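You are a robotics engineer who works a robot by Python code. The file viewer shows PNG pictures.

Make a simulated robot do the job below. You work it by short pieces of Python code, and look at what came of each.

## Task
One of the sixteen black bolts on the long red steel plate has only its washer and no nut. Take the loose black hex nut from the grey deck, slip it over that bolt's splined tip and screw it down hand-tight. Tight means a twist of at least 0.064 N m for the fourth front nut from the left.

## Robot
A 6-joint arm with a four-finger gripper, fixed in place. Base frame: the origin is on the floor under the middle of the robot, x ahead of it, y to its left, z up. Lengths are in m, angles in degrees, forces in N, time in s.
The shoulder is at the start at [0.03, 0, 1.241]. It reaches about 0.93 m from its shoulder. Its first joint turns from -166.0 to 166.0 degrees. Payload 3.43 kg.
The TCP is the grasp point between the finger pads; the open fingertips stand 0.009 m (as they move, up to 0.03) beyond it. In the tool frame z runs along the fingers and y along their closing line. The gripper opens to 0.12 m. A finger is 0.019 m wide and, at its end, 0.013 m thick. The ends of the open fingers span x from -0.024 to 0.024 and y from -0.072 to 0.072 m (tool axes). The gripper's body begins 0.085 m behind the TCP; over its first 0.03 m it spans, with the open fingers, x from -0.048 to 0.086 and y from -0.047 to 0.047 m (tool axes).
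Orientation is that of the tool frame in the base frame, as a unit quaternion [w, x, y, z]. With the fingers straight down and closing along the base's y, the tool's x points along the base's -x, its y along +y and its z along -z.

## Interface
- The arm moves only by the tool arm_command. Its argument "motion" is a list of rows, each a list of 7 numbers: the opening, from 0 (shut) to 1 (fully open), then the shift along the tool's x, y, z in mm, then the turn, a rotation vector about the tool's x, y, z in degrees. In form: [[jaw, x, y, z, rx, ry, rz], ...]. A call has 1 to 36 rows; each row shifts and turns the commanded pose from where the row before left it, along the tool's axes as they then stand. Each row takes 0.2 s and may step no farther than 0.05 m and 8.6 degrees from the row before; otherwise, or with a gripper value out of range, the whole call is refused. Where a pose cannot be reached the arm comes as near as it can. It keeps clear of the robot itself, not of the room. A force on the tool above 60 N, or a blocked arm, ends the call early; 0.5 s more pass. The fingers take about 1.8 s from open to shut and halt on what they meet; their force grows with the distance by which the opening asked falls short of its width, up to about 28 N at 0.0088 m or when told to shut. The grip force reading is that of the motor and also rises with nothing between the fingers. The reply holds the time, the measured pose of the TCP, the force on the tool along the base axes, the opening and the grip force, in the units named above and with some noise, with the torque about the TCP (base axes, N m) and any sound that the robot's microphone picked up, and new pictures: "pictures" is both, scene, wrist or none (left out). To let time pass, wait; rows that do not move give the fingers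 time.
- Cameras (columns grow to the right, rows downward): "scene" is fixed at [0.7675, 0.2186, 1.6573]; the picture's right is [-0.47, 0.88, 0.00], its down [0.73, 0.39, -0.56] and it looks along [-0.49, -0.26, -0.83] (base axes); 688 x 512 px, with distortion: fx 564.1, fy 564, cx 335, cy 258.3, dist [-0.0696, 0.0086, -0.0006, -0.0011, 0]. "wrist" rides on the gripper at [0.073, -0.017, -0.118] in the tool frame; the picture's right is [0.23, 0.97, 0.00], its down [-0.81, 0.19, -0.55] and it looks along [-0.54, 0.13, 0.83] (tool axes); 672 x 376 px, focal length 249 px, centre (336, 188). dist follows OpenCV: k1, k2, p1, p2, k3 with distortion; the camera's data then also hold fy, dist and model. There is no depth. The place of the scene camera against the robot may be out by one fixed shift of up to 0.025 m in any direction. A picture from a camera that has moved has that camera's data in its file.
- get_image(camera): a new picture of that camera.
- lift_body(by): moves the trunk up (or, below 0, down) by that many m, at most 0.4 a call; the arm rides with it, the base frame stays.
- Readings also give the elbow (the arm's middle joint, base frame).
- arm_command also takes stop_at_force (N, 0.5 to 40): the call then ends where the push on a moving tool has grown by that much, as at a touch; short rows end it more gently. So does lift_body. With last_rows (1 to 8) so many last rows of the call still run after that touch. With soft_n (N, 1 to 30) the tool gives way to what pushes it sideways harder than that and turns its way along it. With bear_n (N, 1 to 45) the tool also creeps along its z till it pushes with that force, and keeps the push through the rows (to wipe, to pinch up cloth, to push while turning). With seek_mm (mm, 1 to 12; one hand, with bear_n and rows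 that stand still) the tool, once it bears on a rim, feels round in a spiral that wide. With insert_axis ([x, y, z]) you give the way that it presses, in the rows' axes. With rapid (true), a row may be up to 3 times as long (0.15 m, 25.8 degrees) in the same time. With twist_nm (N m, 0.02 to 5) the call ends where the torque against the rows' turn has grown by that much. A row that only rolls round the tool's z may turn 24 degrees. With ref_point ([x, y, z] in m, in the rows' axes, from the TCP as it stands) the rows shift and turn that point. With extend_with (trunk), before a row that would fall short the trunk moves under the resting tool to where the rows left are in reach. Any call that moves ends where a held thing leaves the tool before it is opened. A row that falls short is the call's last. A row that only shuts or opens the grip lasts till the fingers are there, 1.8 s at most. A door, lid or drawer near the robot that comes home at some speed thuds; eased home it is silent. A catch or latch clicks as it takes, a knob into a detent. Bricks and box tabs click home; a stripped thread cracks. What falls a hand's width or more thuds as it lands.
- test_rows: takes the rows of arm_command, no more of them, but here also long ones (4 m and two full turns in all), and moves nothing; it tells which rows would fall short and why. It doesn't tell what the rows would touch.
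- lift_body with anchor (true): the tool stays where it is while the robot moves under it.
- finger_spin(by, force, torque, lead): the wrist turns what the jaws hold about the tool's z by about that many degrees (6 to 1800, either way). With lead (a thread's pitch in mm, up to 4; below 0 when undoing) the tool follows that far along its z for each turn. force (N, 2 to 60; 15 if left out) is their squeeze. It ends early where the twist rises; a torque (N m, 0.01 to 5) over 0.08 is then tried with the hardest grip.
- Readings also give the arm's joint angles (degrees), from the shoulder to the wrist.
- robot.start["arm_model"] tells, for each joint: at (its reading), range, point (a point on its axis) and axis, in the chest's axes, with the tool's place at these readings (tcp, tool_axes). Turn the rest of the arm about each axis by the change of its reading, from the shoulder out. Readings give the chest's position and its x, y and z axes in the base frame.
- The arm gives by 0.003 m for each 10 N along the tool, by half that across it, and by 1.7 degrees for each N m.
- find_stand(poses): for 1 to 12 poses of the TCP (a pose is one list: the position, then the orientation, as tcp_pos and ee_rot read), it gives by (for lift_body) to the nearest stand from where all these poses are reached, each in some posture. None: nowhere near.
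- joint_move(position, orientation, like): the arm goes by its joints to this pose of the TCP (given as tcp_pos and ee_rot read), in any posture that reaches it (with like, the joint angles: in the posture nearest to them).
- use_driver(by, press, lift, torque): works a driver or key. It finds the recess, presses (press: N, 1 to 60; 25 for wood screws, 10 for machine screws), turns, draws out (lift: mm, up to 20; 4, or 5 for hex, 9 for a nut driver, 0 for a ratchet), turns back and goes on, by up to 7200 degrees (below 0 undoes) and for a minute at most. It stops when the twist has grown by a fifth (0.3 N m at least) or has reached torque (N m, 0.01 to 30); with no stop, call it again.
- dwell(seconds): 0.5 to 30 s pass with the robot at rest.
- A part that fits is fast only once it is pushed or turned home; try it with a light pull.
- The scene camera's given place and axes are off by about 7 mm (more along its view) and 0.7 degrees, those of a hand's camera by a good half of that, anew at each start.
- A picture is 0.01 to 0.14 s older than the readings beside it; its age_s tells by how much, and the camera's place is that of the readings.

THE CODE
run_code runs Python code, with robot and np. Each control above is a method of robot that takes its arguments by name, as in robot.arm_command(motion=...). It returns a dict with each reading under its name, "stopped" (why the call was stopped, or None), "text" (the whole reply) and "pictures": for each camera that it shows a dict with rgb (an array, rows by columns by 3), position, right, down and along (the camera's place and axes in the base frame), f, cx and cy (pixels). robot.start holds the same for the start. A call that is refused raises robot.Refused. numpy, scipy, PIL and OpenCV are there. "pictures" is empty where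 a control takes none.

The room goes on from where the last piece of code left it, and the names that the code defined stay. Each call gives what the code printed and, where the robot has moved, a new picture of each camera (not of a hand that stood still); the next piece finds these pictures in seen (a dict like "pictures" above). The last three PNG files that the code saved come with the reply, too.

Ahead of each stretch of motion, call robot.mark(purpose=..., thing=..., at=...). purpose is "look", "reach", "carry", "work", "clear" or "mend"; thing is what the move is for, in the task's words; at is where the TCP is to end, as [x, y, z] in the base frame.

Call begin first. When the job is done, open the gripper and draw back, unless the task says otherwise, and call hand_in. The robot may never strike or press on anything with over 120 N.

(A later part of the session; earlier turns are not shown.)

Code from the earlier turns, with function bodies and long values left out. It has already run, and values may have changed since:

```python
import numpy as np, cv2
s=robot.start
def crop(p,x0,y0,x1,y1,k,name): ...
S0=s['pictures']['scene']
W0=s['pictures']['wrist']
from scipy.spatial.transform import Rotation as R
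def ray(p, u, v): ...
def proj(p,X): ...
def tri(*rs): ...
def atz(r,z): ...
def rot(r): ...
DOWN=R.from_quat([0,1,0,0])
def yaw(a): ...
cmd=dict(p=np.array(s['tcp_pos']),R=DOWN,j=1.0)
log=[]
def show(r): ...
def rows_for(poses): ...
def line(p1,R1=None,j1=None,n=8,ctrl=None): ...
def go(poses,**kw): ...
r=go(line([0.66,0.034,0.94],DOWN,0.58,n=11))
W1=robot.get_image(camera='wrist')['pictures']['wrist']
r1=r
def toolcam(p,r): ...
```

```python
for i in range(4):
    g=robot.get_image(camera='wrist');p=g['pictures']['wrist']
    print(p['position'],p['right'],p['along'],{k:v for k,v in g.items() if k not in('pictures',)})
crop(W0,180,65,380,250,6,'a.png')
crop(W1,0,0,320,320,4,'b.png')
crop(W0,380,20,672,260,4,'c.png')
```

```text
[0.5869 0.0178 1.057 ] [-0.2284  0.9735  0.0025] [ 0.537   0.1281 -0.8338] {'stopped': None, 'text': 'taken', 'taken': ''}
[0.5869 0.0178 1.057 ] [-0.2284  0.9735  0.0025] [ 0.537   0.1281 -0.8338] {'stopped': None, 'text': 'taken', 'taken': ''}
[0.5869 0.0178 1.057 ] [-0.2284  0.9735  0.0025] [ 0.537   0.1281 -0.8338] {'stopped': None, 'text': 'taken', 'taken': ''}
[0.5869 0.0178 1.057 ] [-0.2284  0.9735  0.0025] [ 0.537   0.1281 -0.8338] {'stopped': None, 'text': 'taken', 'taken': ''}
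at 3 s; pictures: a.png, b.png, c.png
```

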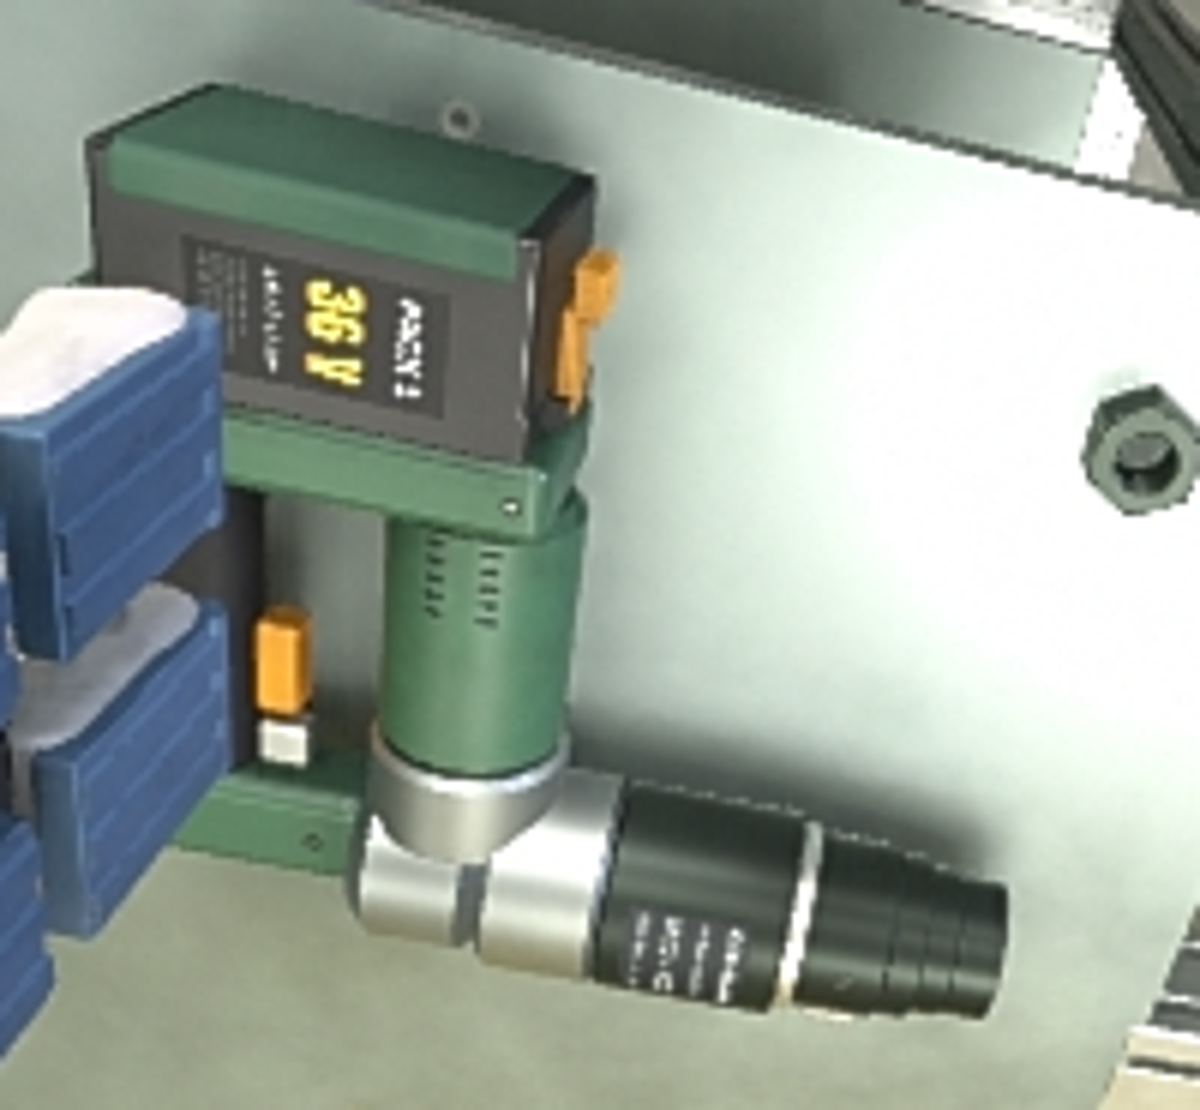

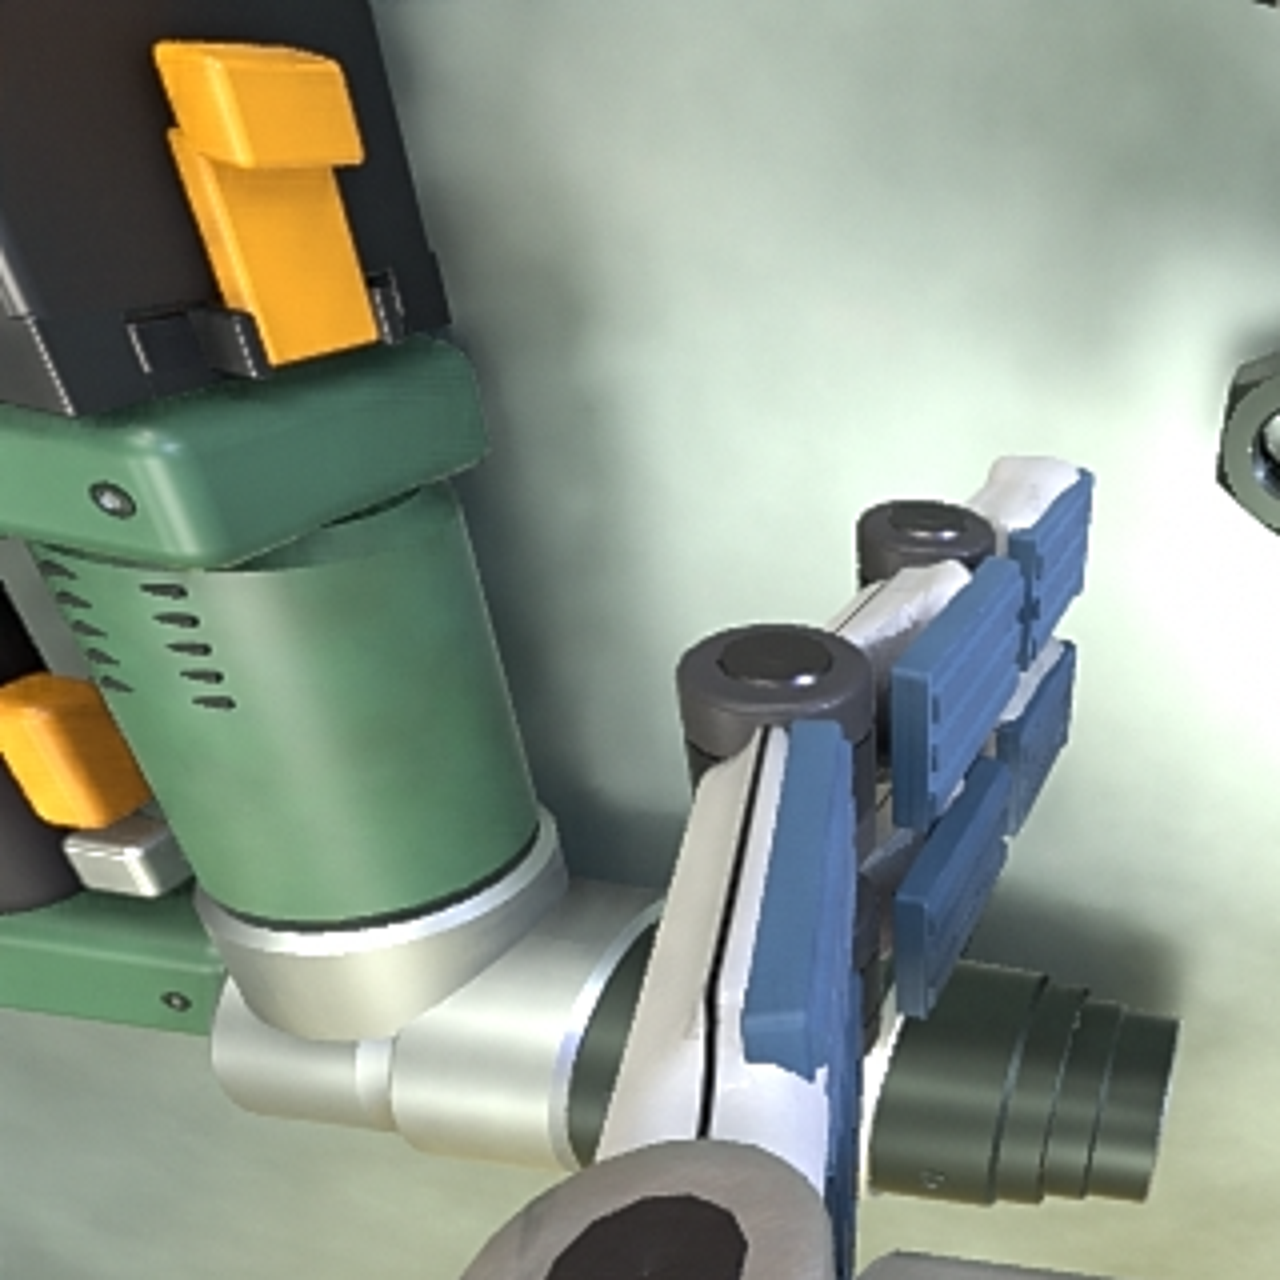

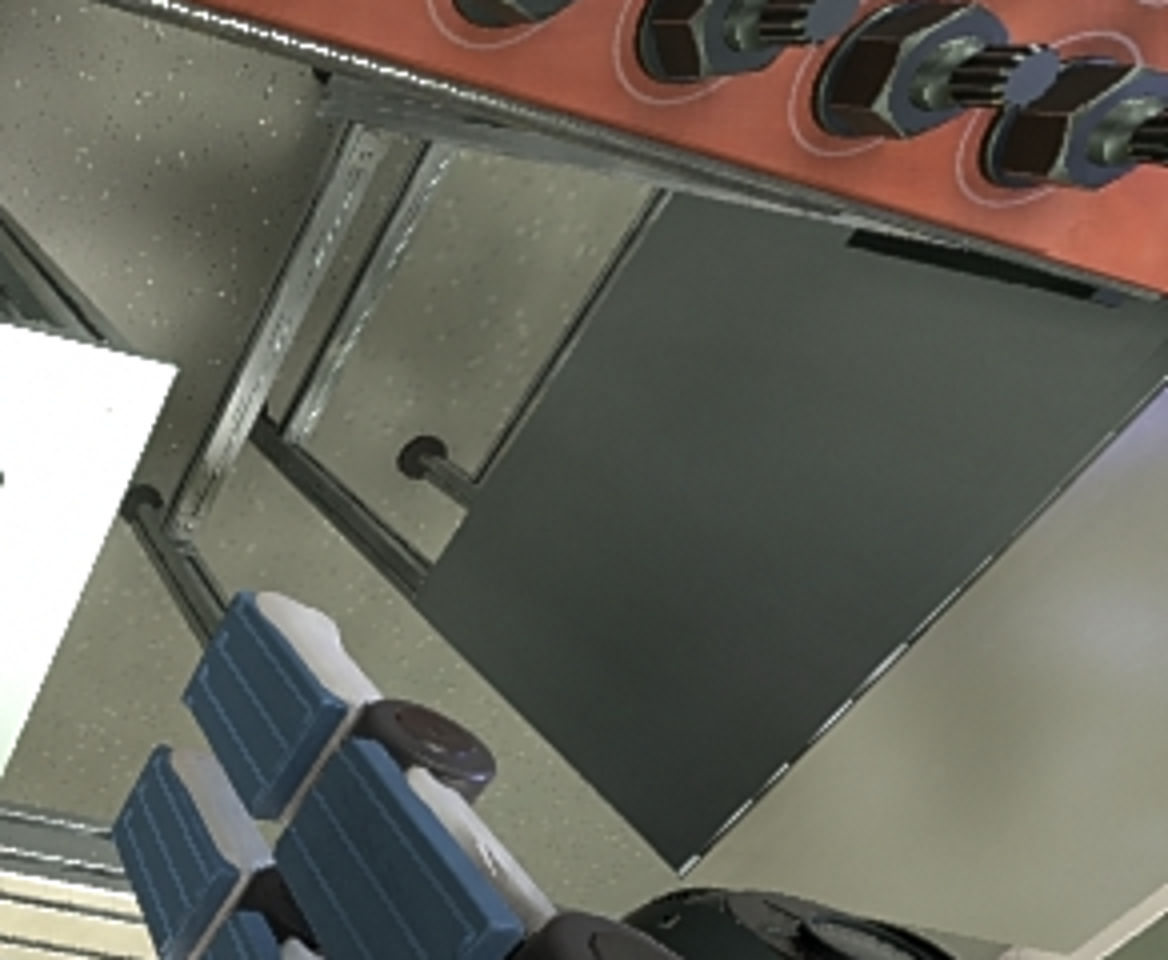

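```python
from scipy.optimize import least_squares
CT=np.array([0.073,-0.0168,-0.1176]); 
Mt=(toolcam(W0,s)[1]+toolcam(W1,r1)[1])/2; U,_,Vt=np.linalg.svd(Mt);Mt=U@Vt
TC=dict(position=CT,right=Mt[0],down=Mt[1],along=Mt[2],f=248.6,cx=336.,cy=188.)
def adj(p,d):
    M=np.array([p['right'],p['down'],p['along']]);q=dict(p)
    q['position']=np.array(p['position'])+d[:3]@M
    M2=R.from_rotvec(d[3:]).as_matrix().T@M
    q['right'],q['down'],q['along']=M2;return q
views={'W0':W0,'W1':W1}
obs={
'nut':{'S':(215+432/18,460+425/18),'W0':(350+465/22,120+487/22),'W1':(295+433/14,75+540/14)},
'corner':{'S':(1275/4,330+554/4),'W0':(380+178/4,20+368/4),'W1':(448.7,39.8)},
'dscrew':{'S':(1180/4,330+583/4),'W1':(408.3,65)},
'screw1':{'S':(418/4,330+396/4),'W0':(180+511/6,65+506/6),'W1':(112/4,499/4)},
'screw2':{'W0':(180+313/6,65+842/6),'W1':(176/4,1000/4)},
'vent':{'S':(326/4,330+507/4),'W0':(180+486/6,65+625/6),'W1':(214/4,703/4)},
'pin':{'W0':(180+845/6,65+982/6),'W1':(933/4,1179/4)},
'foot':{'W0':(380+422/4,20+457/4),'W1':(505.3,126.3)},
'cab':{'W0':(380+417/4,20+597/4),'W1':(516.5,174)},
'cab2':{'W0':(380+682/4,20+877/4),'W1':(665,300)},
'tip6':{'S':(200+732/3,210+498/3),'W0':(587.4,22.5)},
'tip7':{'S':(200+884/3,210+570/3),'W0':(336+1207/4,155/4)},
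'tip5':{'S':(340+391/7,280+513/7),'W0':(336+797/4,20/4)},
}
fing=[(0.1194,0.009,[(160+510/9,105+108/9),(160+515/9,105+425/9),(160+520/9,105+550/9),(160+526/9,105+795/9),(395+402/9,155+118/9),(395+275/9,155+360/9),(395+220/9,155+462/9),(395+115/9,155+660/9)]),
(0.071,None,[(273.6,118.4),(270.6,148.3),(269,161.1),(266.8,185.9),(392.2,146.3),(382.2,172.2),(377.6,184.2),(369.1,205.6)])]
same_z=[['corner','dscrew'],['tip5','tip6','tip7']]
def bundle(verbose=True,extra=None):
    names=list(obs);vn=list(views)
    X0=[]
    for n in names:
        X0.append(tri(*[ray(S0 if v=='S' else views[v],*uv) for v,uv in obs[n].items()])[0])
    x0=np.concatenate([np.zeros(12+6*len(vn)),[0.0235,0.0045,0],[0.015]*len(fing),np.ravel(X0)])
    def unpack(x):
        i=12+6*len(vn)
        return x[:6],x[6:12],x[12:i].reshape(-1,6),x[i:i+3],x[i+3:i+3+len(fing)],dict(zip(names,x[i+3+len(fing):].reshape(-1,3)))
    def cams(x):
        dw,ds,dv,*_=unpack(x);c={v:adj(views[v],dw+dv[k]) for k,v in enumerate(vn)};c['S']=adj(S0,ds);c['T']=adj(TC,dw);return c
    def f(x):
        dw,ds,dv,fg,fz,X=unpack(x);c=cams(x);o=[]
        o+=[dw[:3]/0.004,dw[3:]/np.radians(0.4),ds[:3]/0.015,ds[3:]/np.radians(0.6),(dv[:,:3]/0.0005).ravel(),(dv[:,3:]/np.radians(0.1)).ravel(),(fg-[0.024,0.005,0])/0.0007]
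        for n in names:
            for v,uv in obs[n].items(): o.append((proj(c[v],X[n])[0]-uv)/0.5)
        for (op,z,uv),zz in zip(fing,fz):
            P=np.array([[xx,sg*(op/2+fg[2]),zz] for sg in(-1,1) for xx in(fg[0],fg[1],-fg[1],-fg[0])])
            for Pk,u in zip(P,uv):
                if u is not None:o.append(((proj(c['T'],Pk)-u)/0.8).ravel())
            if z is not None:o.append([(zz-z)/0.001])
        for g in same_z:
            o.append([(X[a][2]-X[g[0]][2])/0.0007 for a in g[1:]])
        o.append([(X['foot'][2]-0.008)/0.01])
        if extra:o.append(extra(X))
        return np.concatenate(o)
    res=least_squares(f,x0,x_scale='jac',loss='soft_l1',f_scale=2)
    sd=np.sqrt(np.diag(np.linalg.inv(res.jac.T@res.jac)))
    dw,ds,dv,fg,fz,X=unpack(res.x);sdu=unpack(sd);c=cams(res.x)
    if verbose:
        print('cost',res.cost,len(res.fun)-len(x0));print('dw',(dw[:3]*1000).round(1),np.degrees(dw[3:]).round(2),'ds',(ds[:3]*1000).round(1),np.degrees(ds[3:]).round(2),fg.round(4),fz.round(4))
        for n in names:print(n,X[n].round(4),(sdu[5][n]*1000).round(1),{v:(proj(c[v],X[n])[0]-uv).round(1).tolist() for v,uv in obs[n].items()})
    return dw,c,X
dw,C,X=bundle()
print(C['T']['position'])
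print('bolt',atz(ray(C['S'],340+518/7,280+258/7),X['tip5'][2]))
print('AF',np.linalg.norm(atz(ray(C['W1'],295+152/14,75+530/14),X['nut'][2])-atz(ray(C['W1'],295+718/14,75+530/14),X['nut'][2])))
```

```text
cost 14.487908345204549 56
dw [ 6.7 -2.3  4.5] [ 0.42 -0.41 -0.28] ds [ 19.4 -12.3   5.7] [ 0.52  0.27 -0.09] [ 0.0232  0.0045 -0.    ] [0.0087 0.0258]
nut [0.6495 0.0294 0.8387] [1.3 0.8 2.8] {'S': [0.2, -0.0], 'W0': [-0.1, -0.1], 'W1': [-0.1, 0.1]}
corner [0.5744 0.1141 0.8181] [1.2 1.4 3.3] {'S': [-0.2, 0.1], 'W0': [-0.2, -0.4], 'W1': [0.2, 0.1]}
dscrew [0.5992 0.0892 0.8181] [1.2 1.1 3.3] {'S': [0.2, -0.1], 'W1': [-0.1, 0.1]}
screw1 [ 0.6854 -0.1603  0.8942] [1.3 1.1 1.9] {'S': [-0.0, -0.0], 'W0': [0.0, 0.1], 'W1': [0.0, -0.0]}
screw2 [ 0.8413 -0.2226  0.8758] [2.2 1.8 2.4] {'W0': [-0.0, -0.0], 'W1': [0.0, 0.0]}
vent [ 0.7303 -0.1659  0.8879] [1.4 1.2 2. ] {'S': [-0.1, 0.1], 'W0': [0.1, -0.3], 'W1': [-0.0, 0.1]}
pin [ 0.8476 -0.0282  0.8912] [3.1 1.1 2.6] {'W0': [-0.1, -0.1], 'W1': [0.0, 0.0]}
foot [0.7718 0.8092 0.0085] [5.2 8.8 9.8] {'W0': [-0.0, -0.3], 'W1': [0.0, 0.2]}
cab [0.7928 0.5566 0.4817] [ 7.3 15.3 18. ] {'W0': [-0.1, 1.2], 'W1': [0.0, -0.7]}
cab2 [0.7898 0.5383 0.8459] [2.9 5.1 3.6] {'W0': [-0.2, 0.3], 'W1': [0.1, -0.2]}
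tip6 [0.4046 0.2215 0.9246] [1.5 2.4 3.4] {'S': [-0.1, 0.1], 'W0': [0.1, -0.1]}
tip7 [0.4046 0.2964 0.9247] [1.6 3.  3.4] {'S': [0.0, 0.1], 'W0': [-0.0, -0.1]}
tip5 [0.4042 0.1476 0.9246] [1.4 1.9 3.4] {'S': [0.0, -0.2], 'W0': [0.0, 0.1]}
[ 0.07396852 -0.01013507 -0.11260667]
bolt [0.33845146 0.14679115 0.9246197 ]
AF 0.03461481573057188
at 3 s; pictures: none, as the robot has not moved
```

```python
robot.mark(purpose='reach',thing='loose black hex nut',at=[0.6505,0.0295,0.88])
r=go(line([0.6505,0.0295,0.88],DOWN,0.45,n=5));r2=r
W2=robot.get_image(camera='wrist')['pictures']['wrist']
print(toolcam(W2,r2))
crop(W2,255,100,405,220,8,'a.png')
```

```text
time_s: 4.0
tcp_pos: [0.6518, 0.0297, 0.8814]
ee_rot: [-0.001, 0.001, 1.0, 0.002]
wrist_force: [0.3, -0.4, 0.3]
ft_torque: [0.03, 0.02, 0.0]
opening: 0.0555
gripper_force: 0.1
joint angles: [-2.6, 72.6, 0.0, 57.4, 0.2, 50.0, 2.6]
elbow: [0.3778, 0.0164, 1.3133]
joints allow a turn about the tool's z of: [170.0, -170.0]
trunk travel left (down, up): [-0.152, 0.288]
chest position: [-0.0009, 0.0007, 1.2409]
chest axes: [[1.0, 0.0, 0.0001], [0.0, 1.0, 0.0001], [-0.0001, -0.0001, 1.0]]
(array([ 0.07429844, -0.01728176, -0.11662137]), array([[ 0.22924819,  0.97344515,  0.00175124],
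       [-0.8099127 ,  0.19173664, -0.55426204],
       [-0.53981168,  0.12564775,  0.83232888]]))
at 4 s; pictures: scene, wrist, a.png
```

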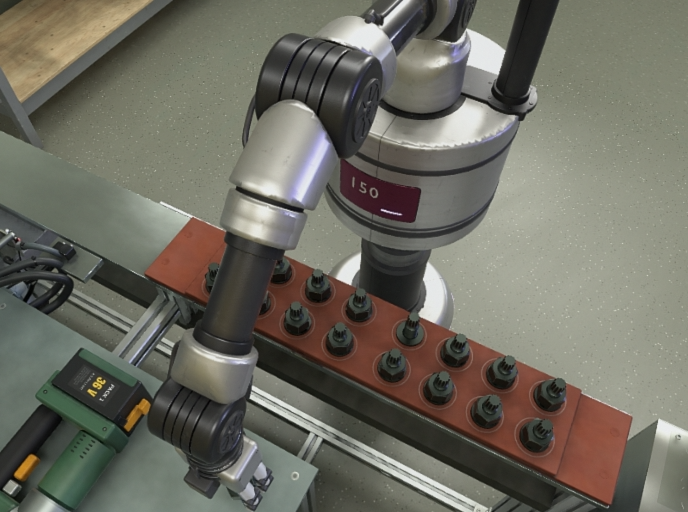

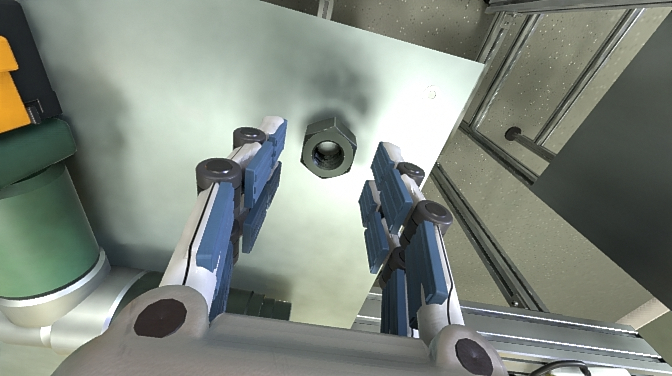

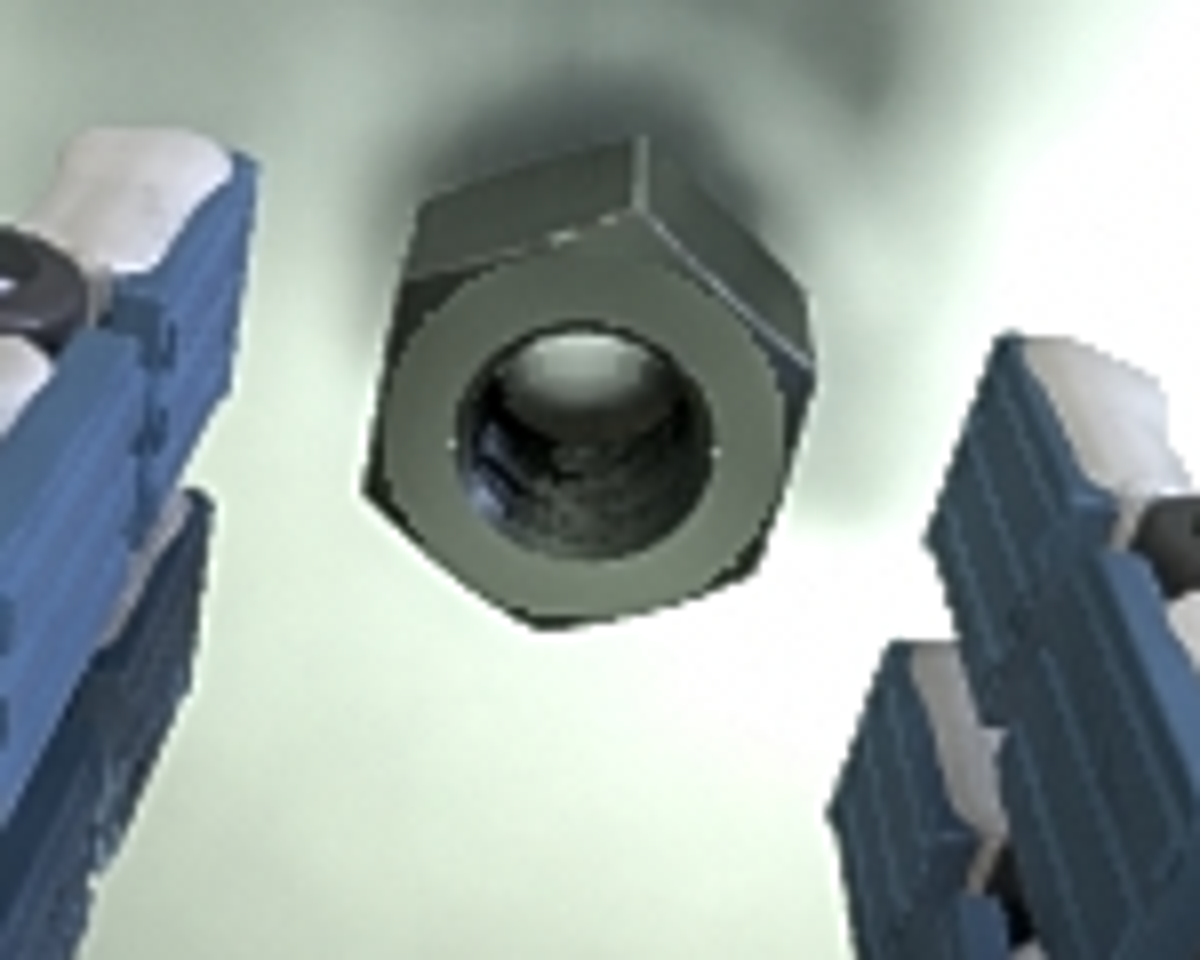

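```python
print({k:v for k,v in W2.items() if k!='rgb'})
views['W2']=W2
w=lambda u,v:(255+u/8,100+v/8)
obs['nut']['W2']=w(586,441)
obs['corner']['W2']=(485.2,64.7);obs['dscrew']['W2']=(431.5,92.3);obs['foot']['W2']=(513,134);obs['cab']['W2']=(529.5,189)
fing.append((0.0555,None,[w(260,160),w(230,392),w(214,500),w(192,690),w(1002,332),w(924,540),w(890,642),w(826,816)]))
dw,C,X=bundle()
zt=X['nut'][2]
print('AF',np.linalg.norm(atz(ray(C['W2'],*w(385,435)),zt)-atz(ray(C['W2'],*w(785,435)),zt)),'hole',np.linalg.norm(atz(ray(C['W2'],*w(457,441)),zt)-atz(ray(C['W2'],*w(714,441)),zt)))
P=np.array([atz(ray(C['W2'],*w(*c)),zt-0.0015) for c in[(640,208),(817,372),(757,572),(542,633),(362,492),(402,283)]])
m=P.mean(0);print(m,np.linalg.norm(P-m,axis=1),np.degrees(np.arctan2(*(P-m)[:,1::-1].T)))
for h in(0.016,0.018,0.02,0.022):print(h,((proj(C['W2'],P[[0,1,5]]-[0,0,h])-[255,100])*8).round().tolist())
am=s['arm_model']
def fk(r):
    q=np.array(r['joint angles'])-am['at'];p=np.array(am['tcp']);A=np.array(am['tool_axes'])
    for i in range(6,-1,-1):
        ax=np.array(am['axis'][i])
        if not ax.any():continue
        Q=R.from_rotvec(ax/np.linalg.norm(ax)*np.radians(q[i]));p=Q.apply(p-am['point'][i])+am['point'][i];A=Q.apply(A)
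    M=np.array(r['chest axes']);return (p@M+r['chest position']).round(4),(A@M).round(4)
for rr,W in((s,W0),(r1,W1),(r2,W2)):print(fk(rr)[0],rr['tcp_pos'],W['position']-fk(rr)[0])
```

```text
{'position': array([0.5777, 0.0121, 0.9981]), 'right': array([-0.2273,  0.9739,  0.0026]), 'down': array([0.8114, 0.1879, 0.5534]), 'along': array([ 0.5384,  0.1279, -0.8329]), 'f': 248.6, 'cx': 336.0, 'cy': 188.0, 'age_s': 0.029}
cost 20.635000196303142 81
dw [ 6.6 -2.4  4.2] [ 0.37 -0.38 -0.29] ds [ 18.8 -12.9   4.8] [ 0.48  0.35 -0.02] [0.0233 0.0046 0.0001] [0.0087 0.0259 0.0281]
nut [0.6498 0.0295 0.8392] [1.  0.6 2.2] {'S': [0.1, -0.1], 'W0': [-0.1, -0.1], 'W1': [0.1, 0.3], 'W2': [-0.1, -0.1]}
corner [0.5749 0.1146 0.8175] [0.8 1.1 2.5] {'S': [-0.2, 0.3], 'W0': [-0.2, -0.4], 'W1': [0.3, 0.6], 'W2': [-0.1, -0.5]}
dscrew [0.599  0.0893 0.8172] [0.9 0.9 2.5] {'S': [0.2, -0.3], 'W1': [-0.1, -0.6], 'W2': [0.1, 0.8]}
screw1 [ 0.6853 -0.1602  0.8946] [1.1 1.1 1.8] {'S': [-0.0, -0.0], 'W0': [0.0, 0.0], 'W1': [0.0, -0.0]}
screw2 [ 0.8411 -0.2225  0.8765] [2.1 1.7 2.2] {'W0': [-0.0, -0.1], 'W1': [0.0, 0.0]}
vent [ 0.7303 -0.1659  0.8884] [1.2 1.1 1.8] {'S': [-0.1, 0.1], 'W0': [0.1, -0.3], 'W1': [-0.0, 0.1]}
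pin [ 0.8476 -0.0283  0.8919] [3.  1.  2.5] {'W0': [-0.1, -0.1], 'W1': [0.0, 0.1]}
foot [0.7742 0.8107 0.0081] [4.4 8.4 9.7] {'W0': [-0.1, -0.1], 'W1': [0.1, 0.3], 'W2': [0.0, -0.2]}
cab [0.7987 0.5664 0.4713] [ 5.4 11.1 12.2] {'W0': [-0.0, 1.5], 'W1': [-0.3, -0.4], 'W2': [0.3, -0.2]}
cab2 [0.7906 0.5392 0.8462] [2.7 5.  3.3] {'W0': [-0.2, 0.3], 'W1': [0.1, -0.2]}
tip6 [0.4046 0.2222 0.9242] [1.2 2.1 3. ] {'S': [-0.1, 0.1], 'W0': [0.1, -0.1]}
tip7 [0.4047 0.2973 0.9243] [1.3 2.6 3. ] {'S': [0.1, 0.1], 'W0': [-0.1, -0.1]}
tip5 [0.4042 0.1482 0.9242] [1.2 1.6 3. ] {'S': [-0.0, -0.2], 'W0': [0.0, 0.1]}
AF 0.03404842021576619 hole 0.021915761734463798
[0.64984895 0.02961084 0.83769645] [0.02044423 0.0203332  0.02024206 0.0204856  0.02055356 0.02018356] [-179.79094495  119.68394914   61.2012524     0.78241748  -60.78215474
 -118.90019649]
0.016 [[642.0, 146.0], [805.0, 300.0], [422.0, 216.0]]
0.018 [[642.0, 139.0], [804.0, 292.0], [424.0, 209.0]]
0.02 [[642.0, 132.0], [803.0, 284.0], [426.0, 201.0]]
0.022 [[642.0, 125.0], [802.0, 276.0], [428.0, 194.0]]
[ 0.552  -0.0672  1.1837] [0.5529, -0.0684, 1.1838] [-0.0723 -0.017   0.118 ]
[0.6596 0.0356 0.9394] [0.6597, 0.0353, 0.9402] [-0.0727 -0.0178  0.1176]
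[0.6508 0.0296 0.8819] [0.6518, 0.0297, 0.8814] [-0.0731 -0.0175  0.1162]
at 4 s; pictures: none, as the robot has not moved
```

```python
robot.mark(purpose='reach',thing='loose black hex nut',at=[0.6505,0.0296,0.852])
ps=line([0.6505,0.0296,0.852],DOWN,0.40,n=4)
ps.append((ps[-1][0],DOWN,0.0))
r=go(ps);r3=r
W3=robot.get_image(camera='wrist')['pictures']['wrist']
print({k:v for k,v in W3.items() if k!='rgb'})
crop(W3,255,100,405,220,8,'a.png')
```

```text
time_s: 5.9
tcp_pos: [0.6512, 0.0296, 0.8525]
ee_rot: [-0.002, 0.001, 1.0, 0.001]
wrist_force: [0.7, 0.0, 0.4]
ft_torque: [0.01, 0.0, 0.04]
opening: 0.0353
gripper_force: 27.6
joint angles: [-2.7, 76.6, 0.0, 54.5, 0.2, 49.1, 2.6]
elbow: [0.3817, 0.0179, 1.2852]
joints allow a turn about the tool's z of: [170.0, -170.0]
trunk travel left (down, up): [-0.152, 0.288]
chest position: [-0.0008, 0.0008, 1.2409]
chest axes: [[1.0, 0.0, 0.0], [0.0, 1.0, 0.0], [0.0, 0.0, 1.0]]
{'position': array([0.5783, 0.0126, 0.9684]), 'right': array([-0.229 ,  0.9734,  0.0019]), 'down': array([0.8126, 0.1901, 0.5509]), 'along': array([ 0.5359,  0.1277, -0.8345]), 'f': 248.6, 'cx': 336.0, 'cy': 188.0, 'age_s': 0.029}
at 6 s; pictures: scene, wrist, a.png
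```

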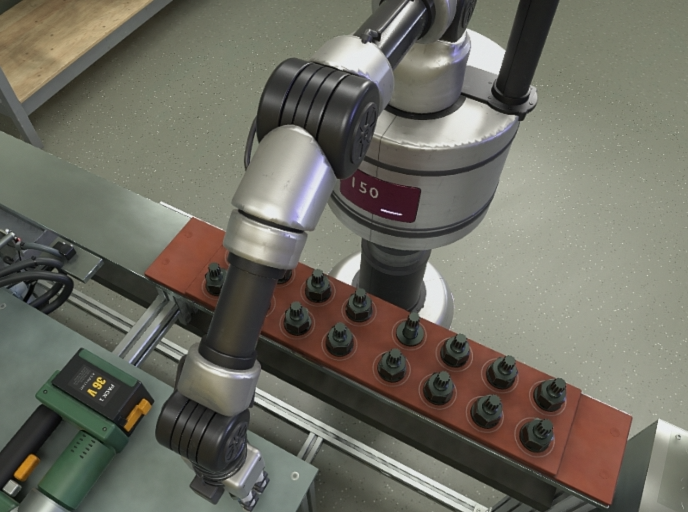

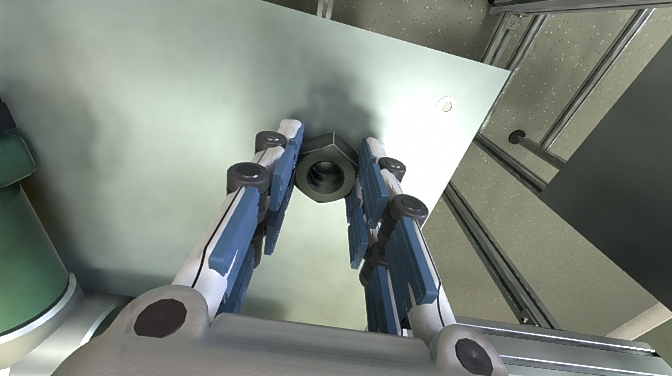

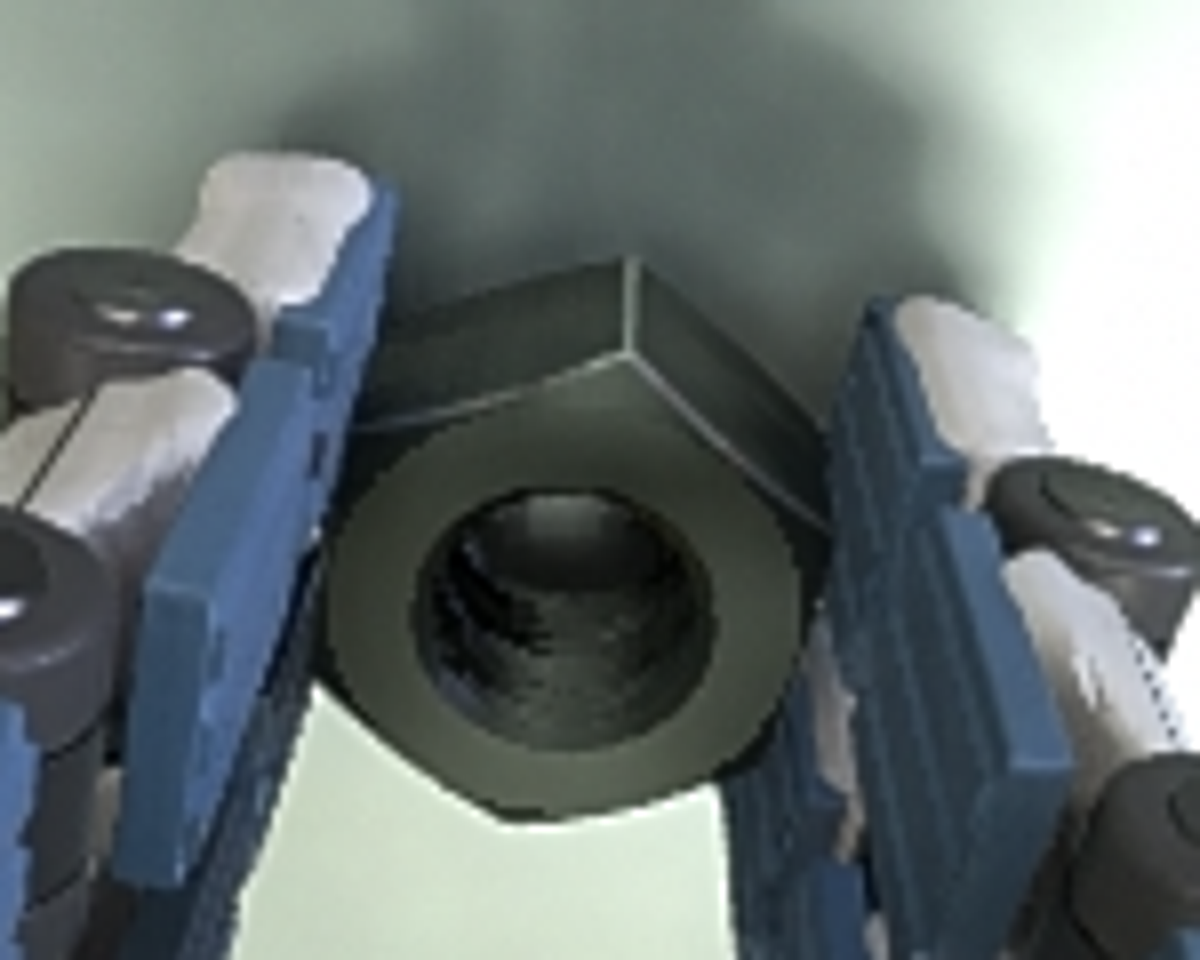

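```python
views['W3']=W3
obs['corner']['W3']=(511.3,71.5);obs['dscrew']['W3']=(445,104);obs['foot']['W3']=(517.3,137);obs['cab']['W3']=(537,196)
robot.mark(purpose='carry',thing='loose black hex nut',at=[0.340,0.147,1.0])
ps=line([0.340,0.147,1.0],DOWN,0.0,n=16,ctrl=[[0.6505,0.0296,1.02],[0.43,0.125,1.06]])
print(robot.test_rows(motion=rows_for(ps))['text'],max(np.linalg.norm(x[1:4]) for x in rows_for(ps)))
r=go(ps);r4=r
W4=robot.get_image(camera='wrist')['pictures']['wrist'];S4=robot.get_image(camera='scene')['pictures']['scene']
print({k:v for k,v in W4.items() if k!='rgb'})
crop(W4,255,70,405,220,7,'a.png');crop(W4,0,0,672,376,2,'b.png')
```

```text
every row is in reach 42.14728746039333
time_s: 9.6
tcp_pos: [0.3396, 0.1467, 1.0011]
ee_rot: [0.0, 0.001, 1.0, 0.0]
wrist_force: [-0.4, -0.3, -0.4]
ft_torque: [-0.03, -0.01, -0.01]
opening: 0.0353
gripper_force: 27.8
joint angles: [-25.5, 26.7, 0.0, 132.5, 0.2, 20.8, 25.4]
elbow: [0.2034, 0.0836, 1.541]
joints allow a turn about the tool's z of: [140.0, -200.0]
trunk travel left (down, up): [-0.152, 0.288]
chest position: [-0.0008, 0.0008, 1.2409]
chest axes: [[1.0, 0.0, 0.0], [0.0, 1.0, 0.0], [0.0, 0.0, 1.0]]
{'position': array([0.2653, 0.1302, 1.1165]), 'right': array([-2.277e-01,  9.737e-01,  7.000e-04]), 'down': array([0.8127, 0.1897, 0.551 ]), 'along': array([ 0.5364,  0.126 , -0.8345]), 'f': 248.6, 'cx': 336.0, 'cy': 188.0, 'age_s': 0.028}
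at 10 s; pictures: scene, wrist, a.png, b.png
```

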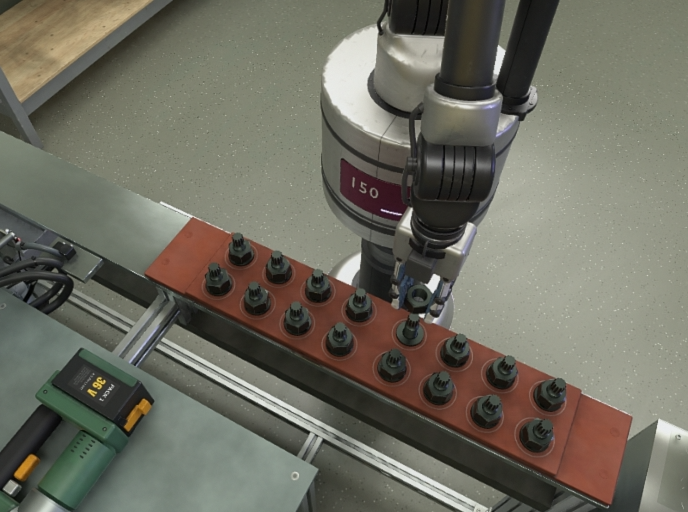

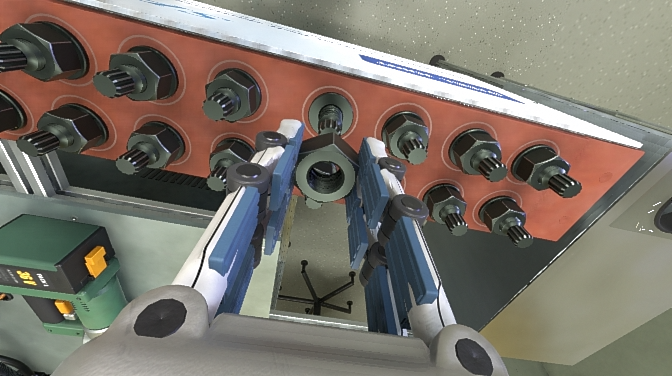

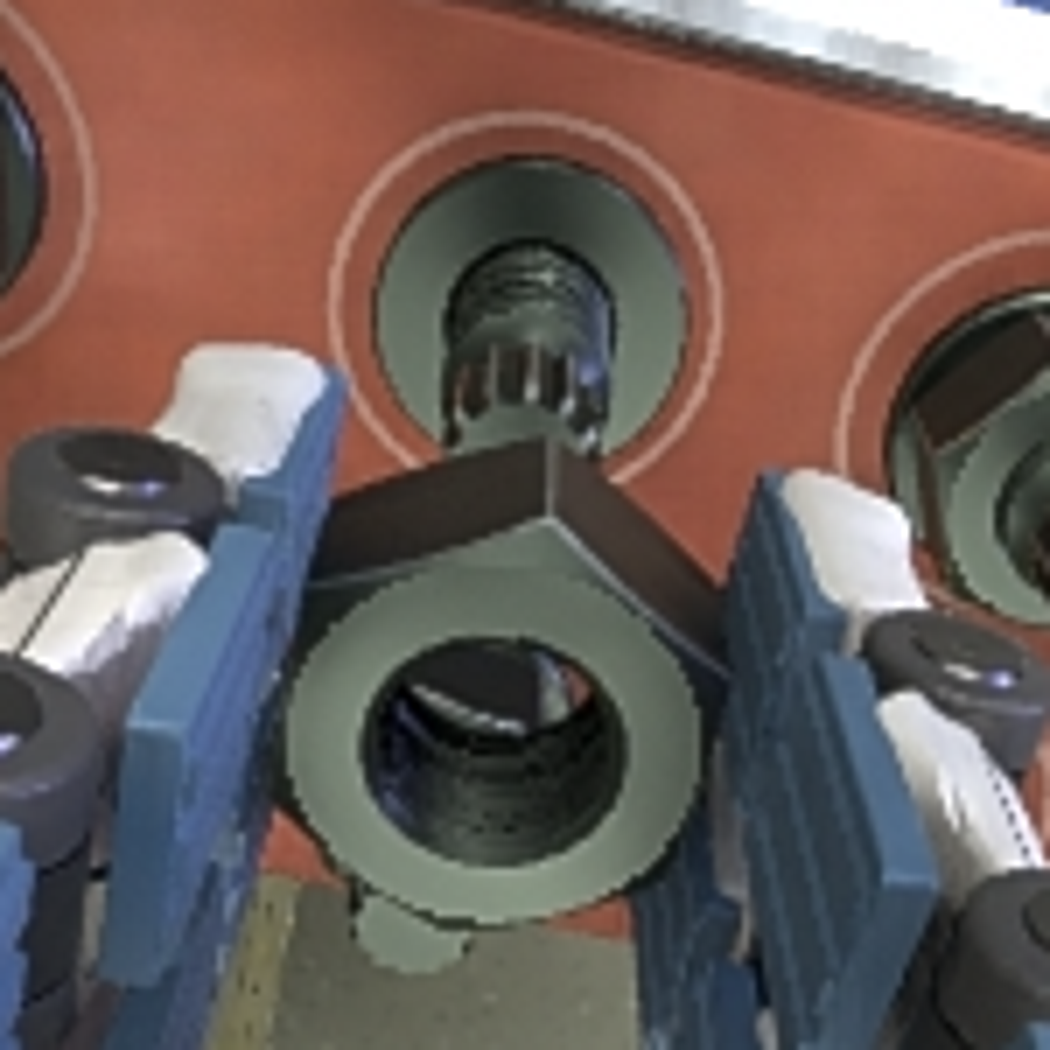

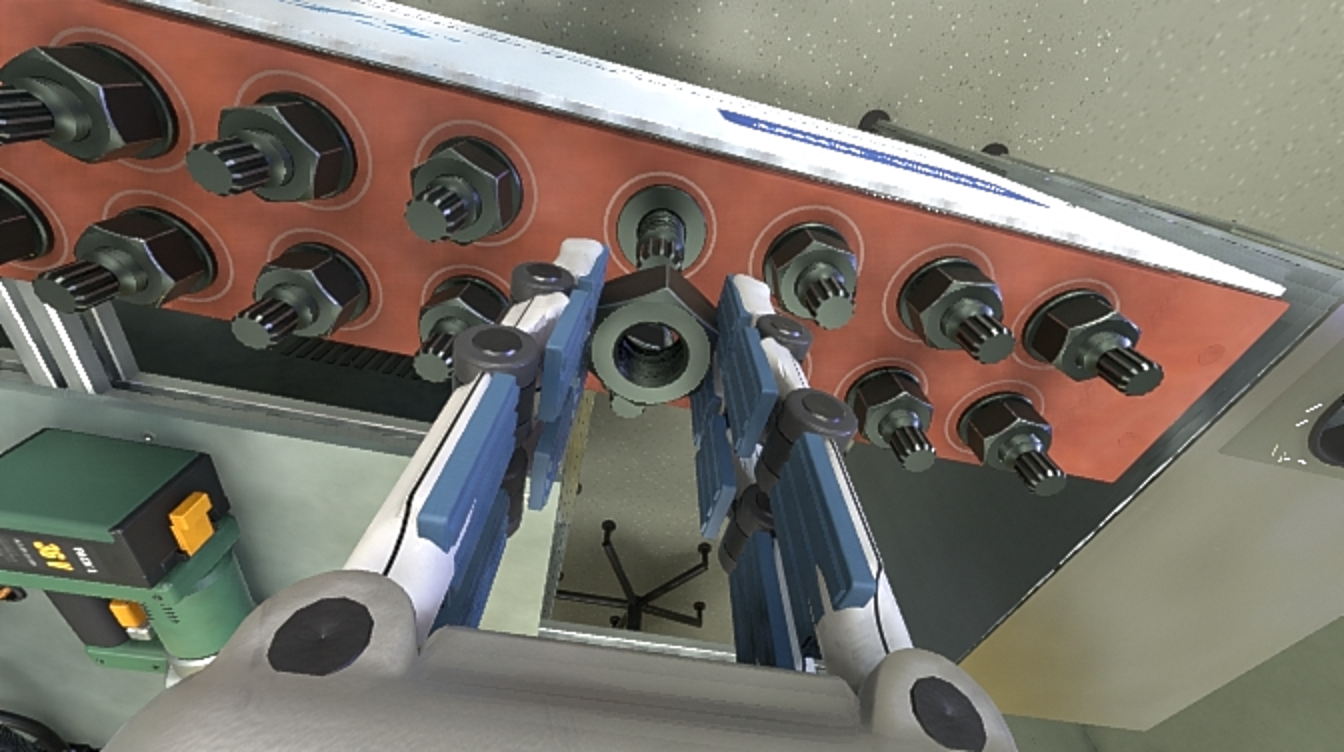

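```python
crop(W4,0,20,280,200,5,'a.png');crop(W4,360,85,600,260,6,'b.png');crop(S4,370,260,460,360,11,'c.png')
```

```text
at 10 s; pictures: a.png, b.png, c.png
```

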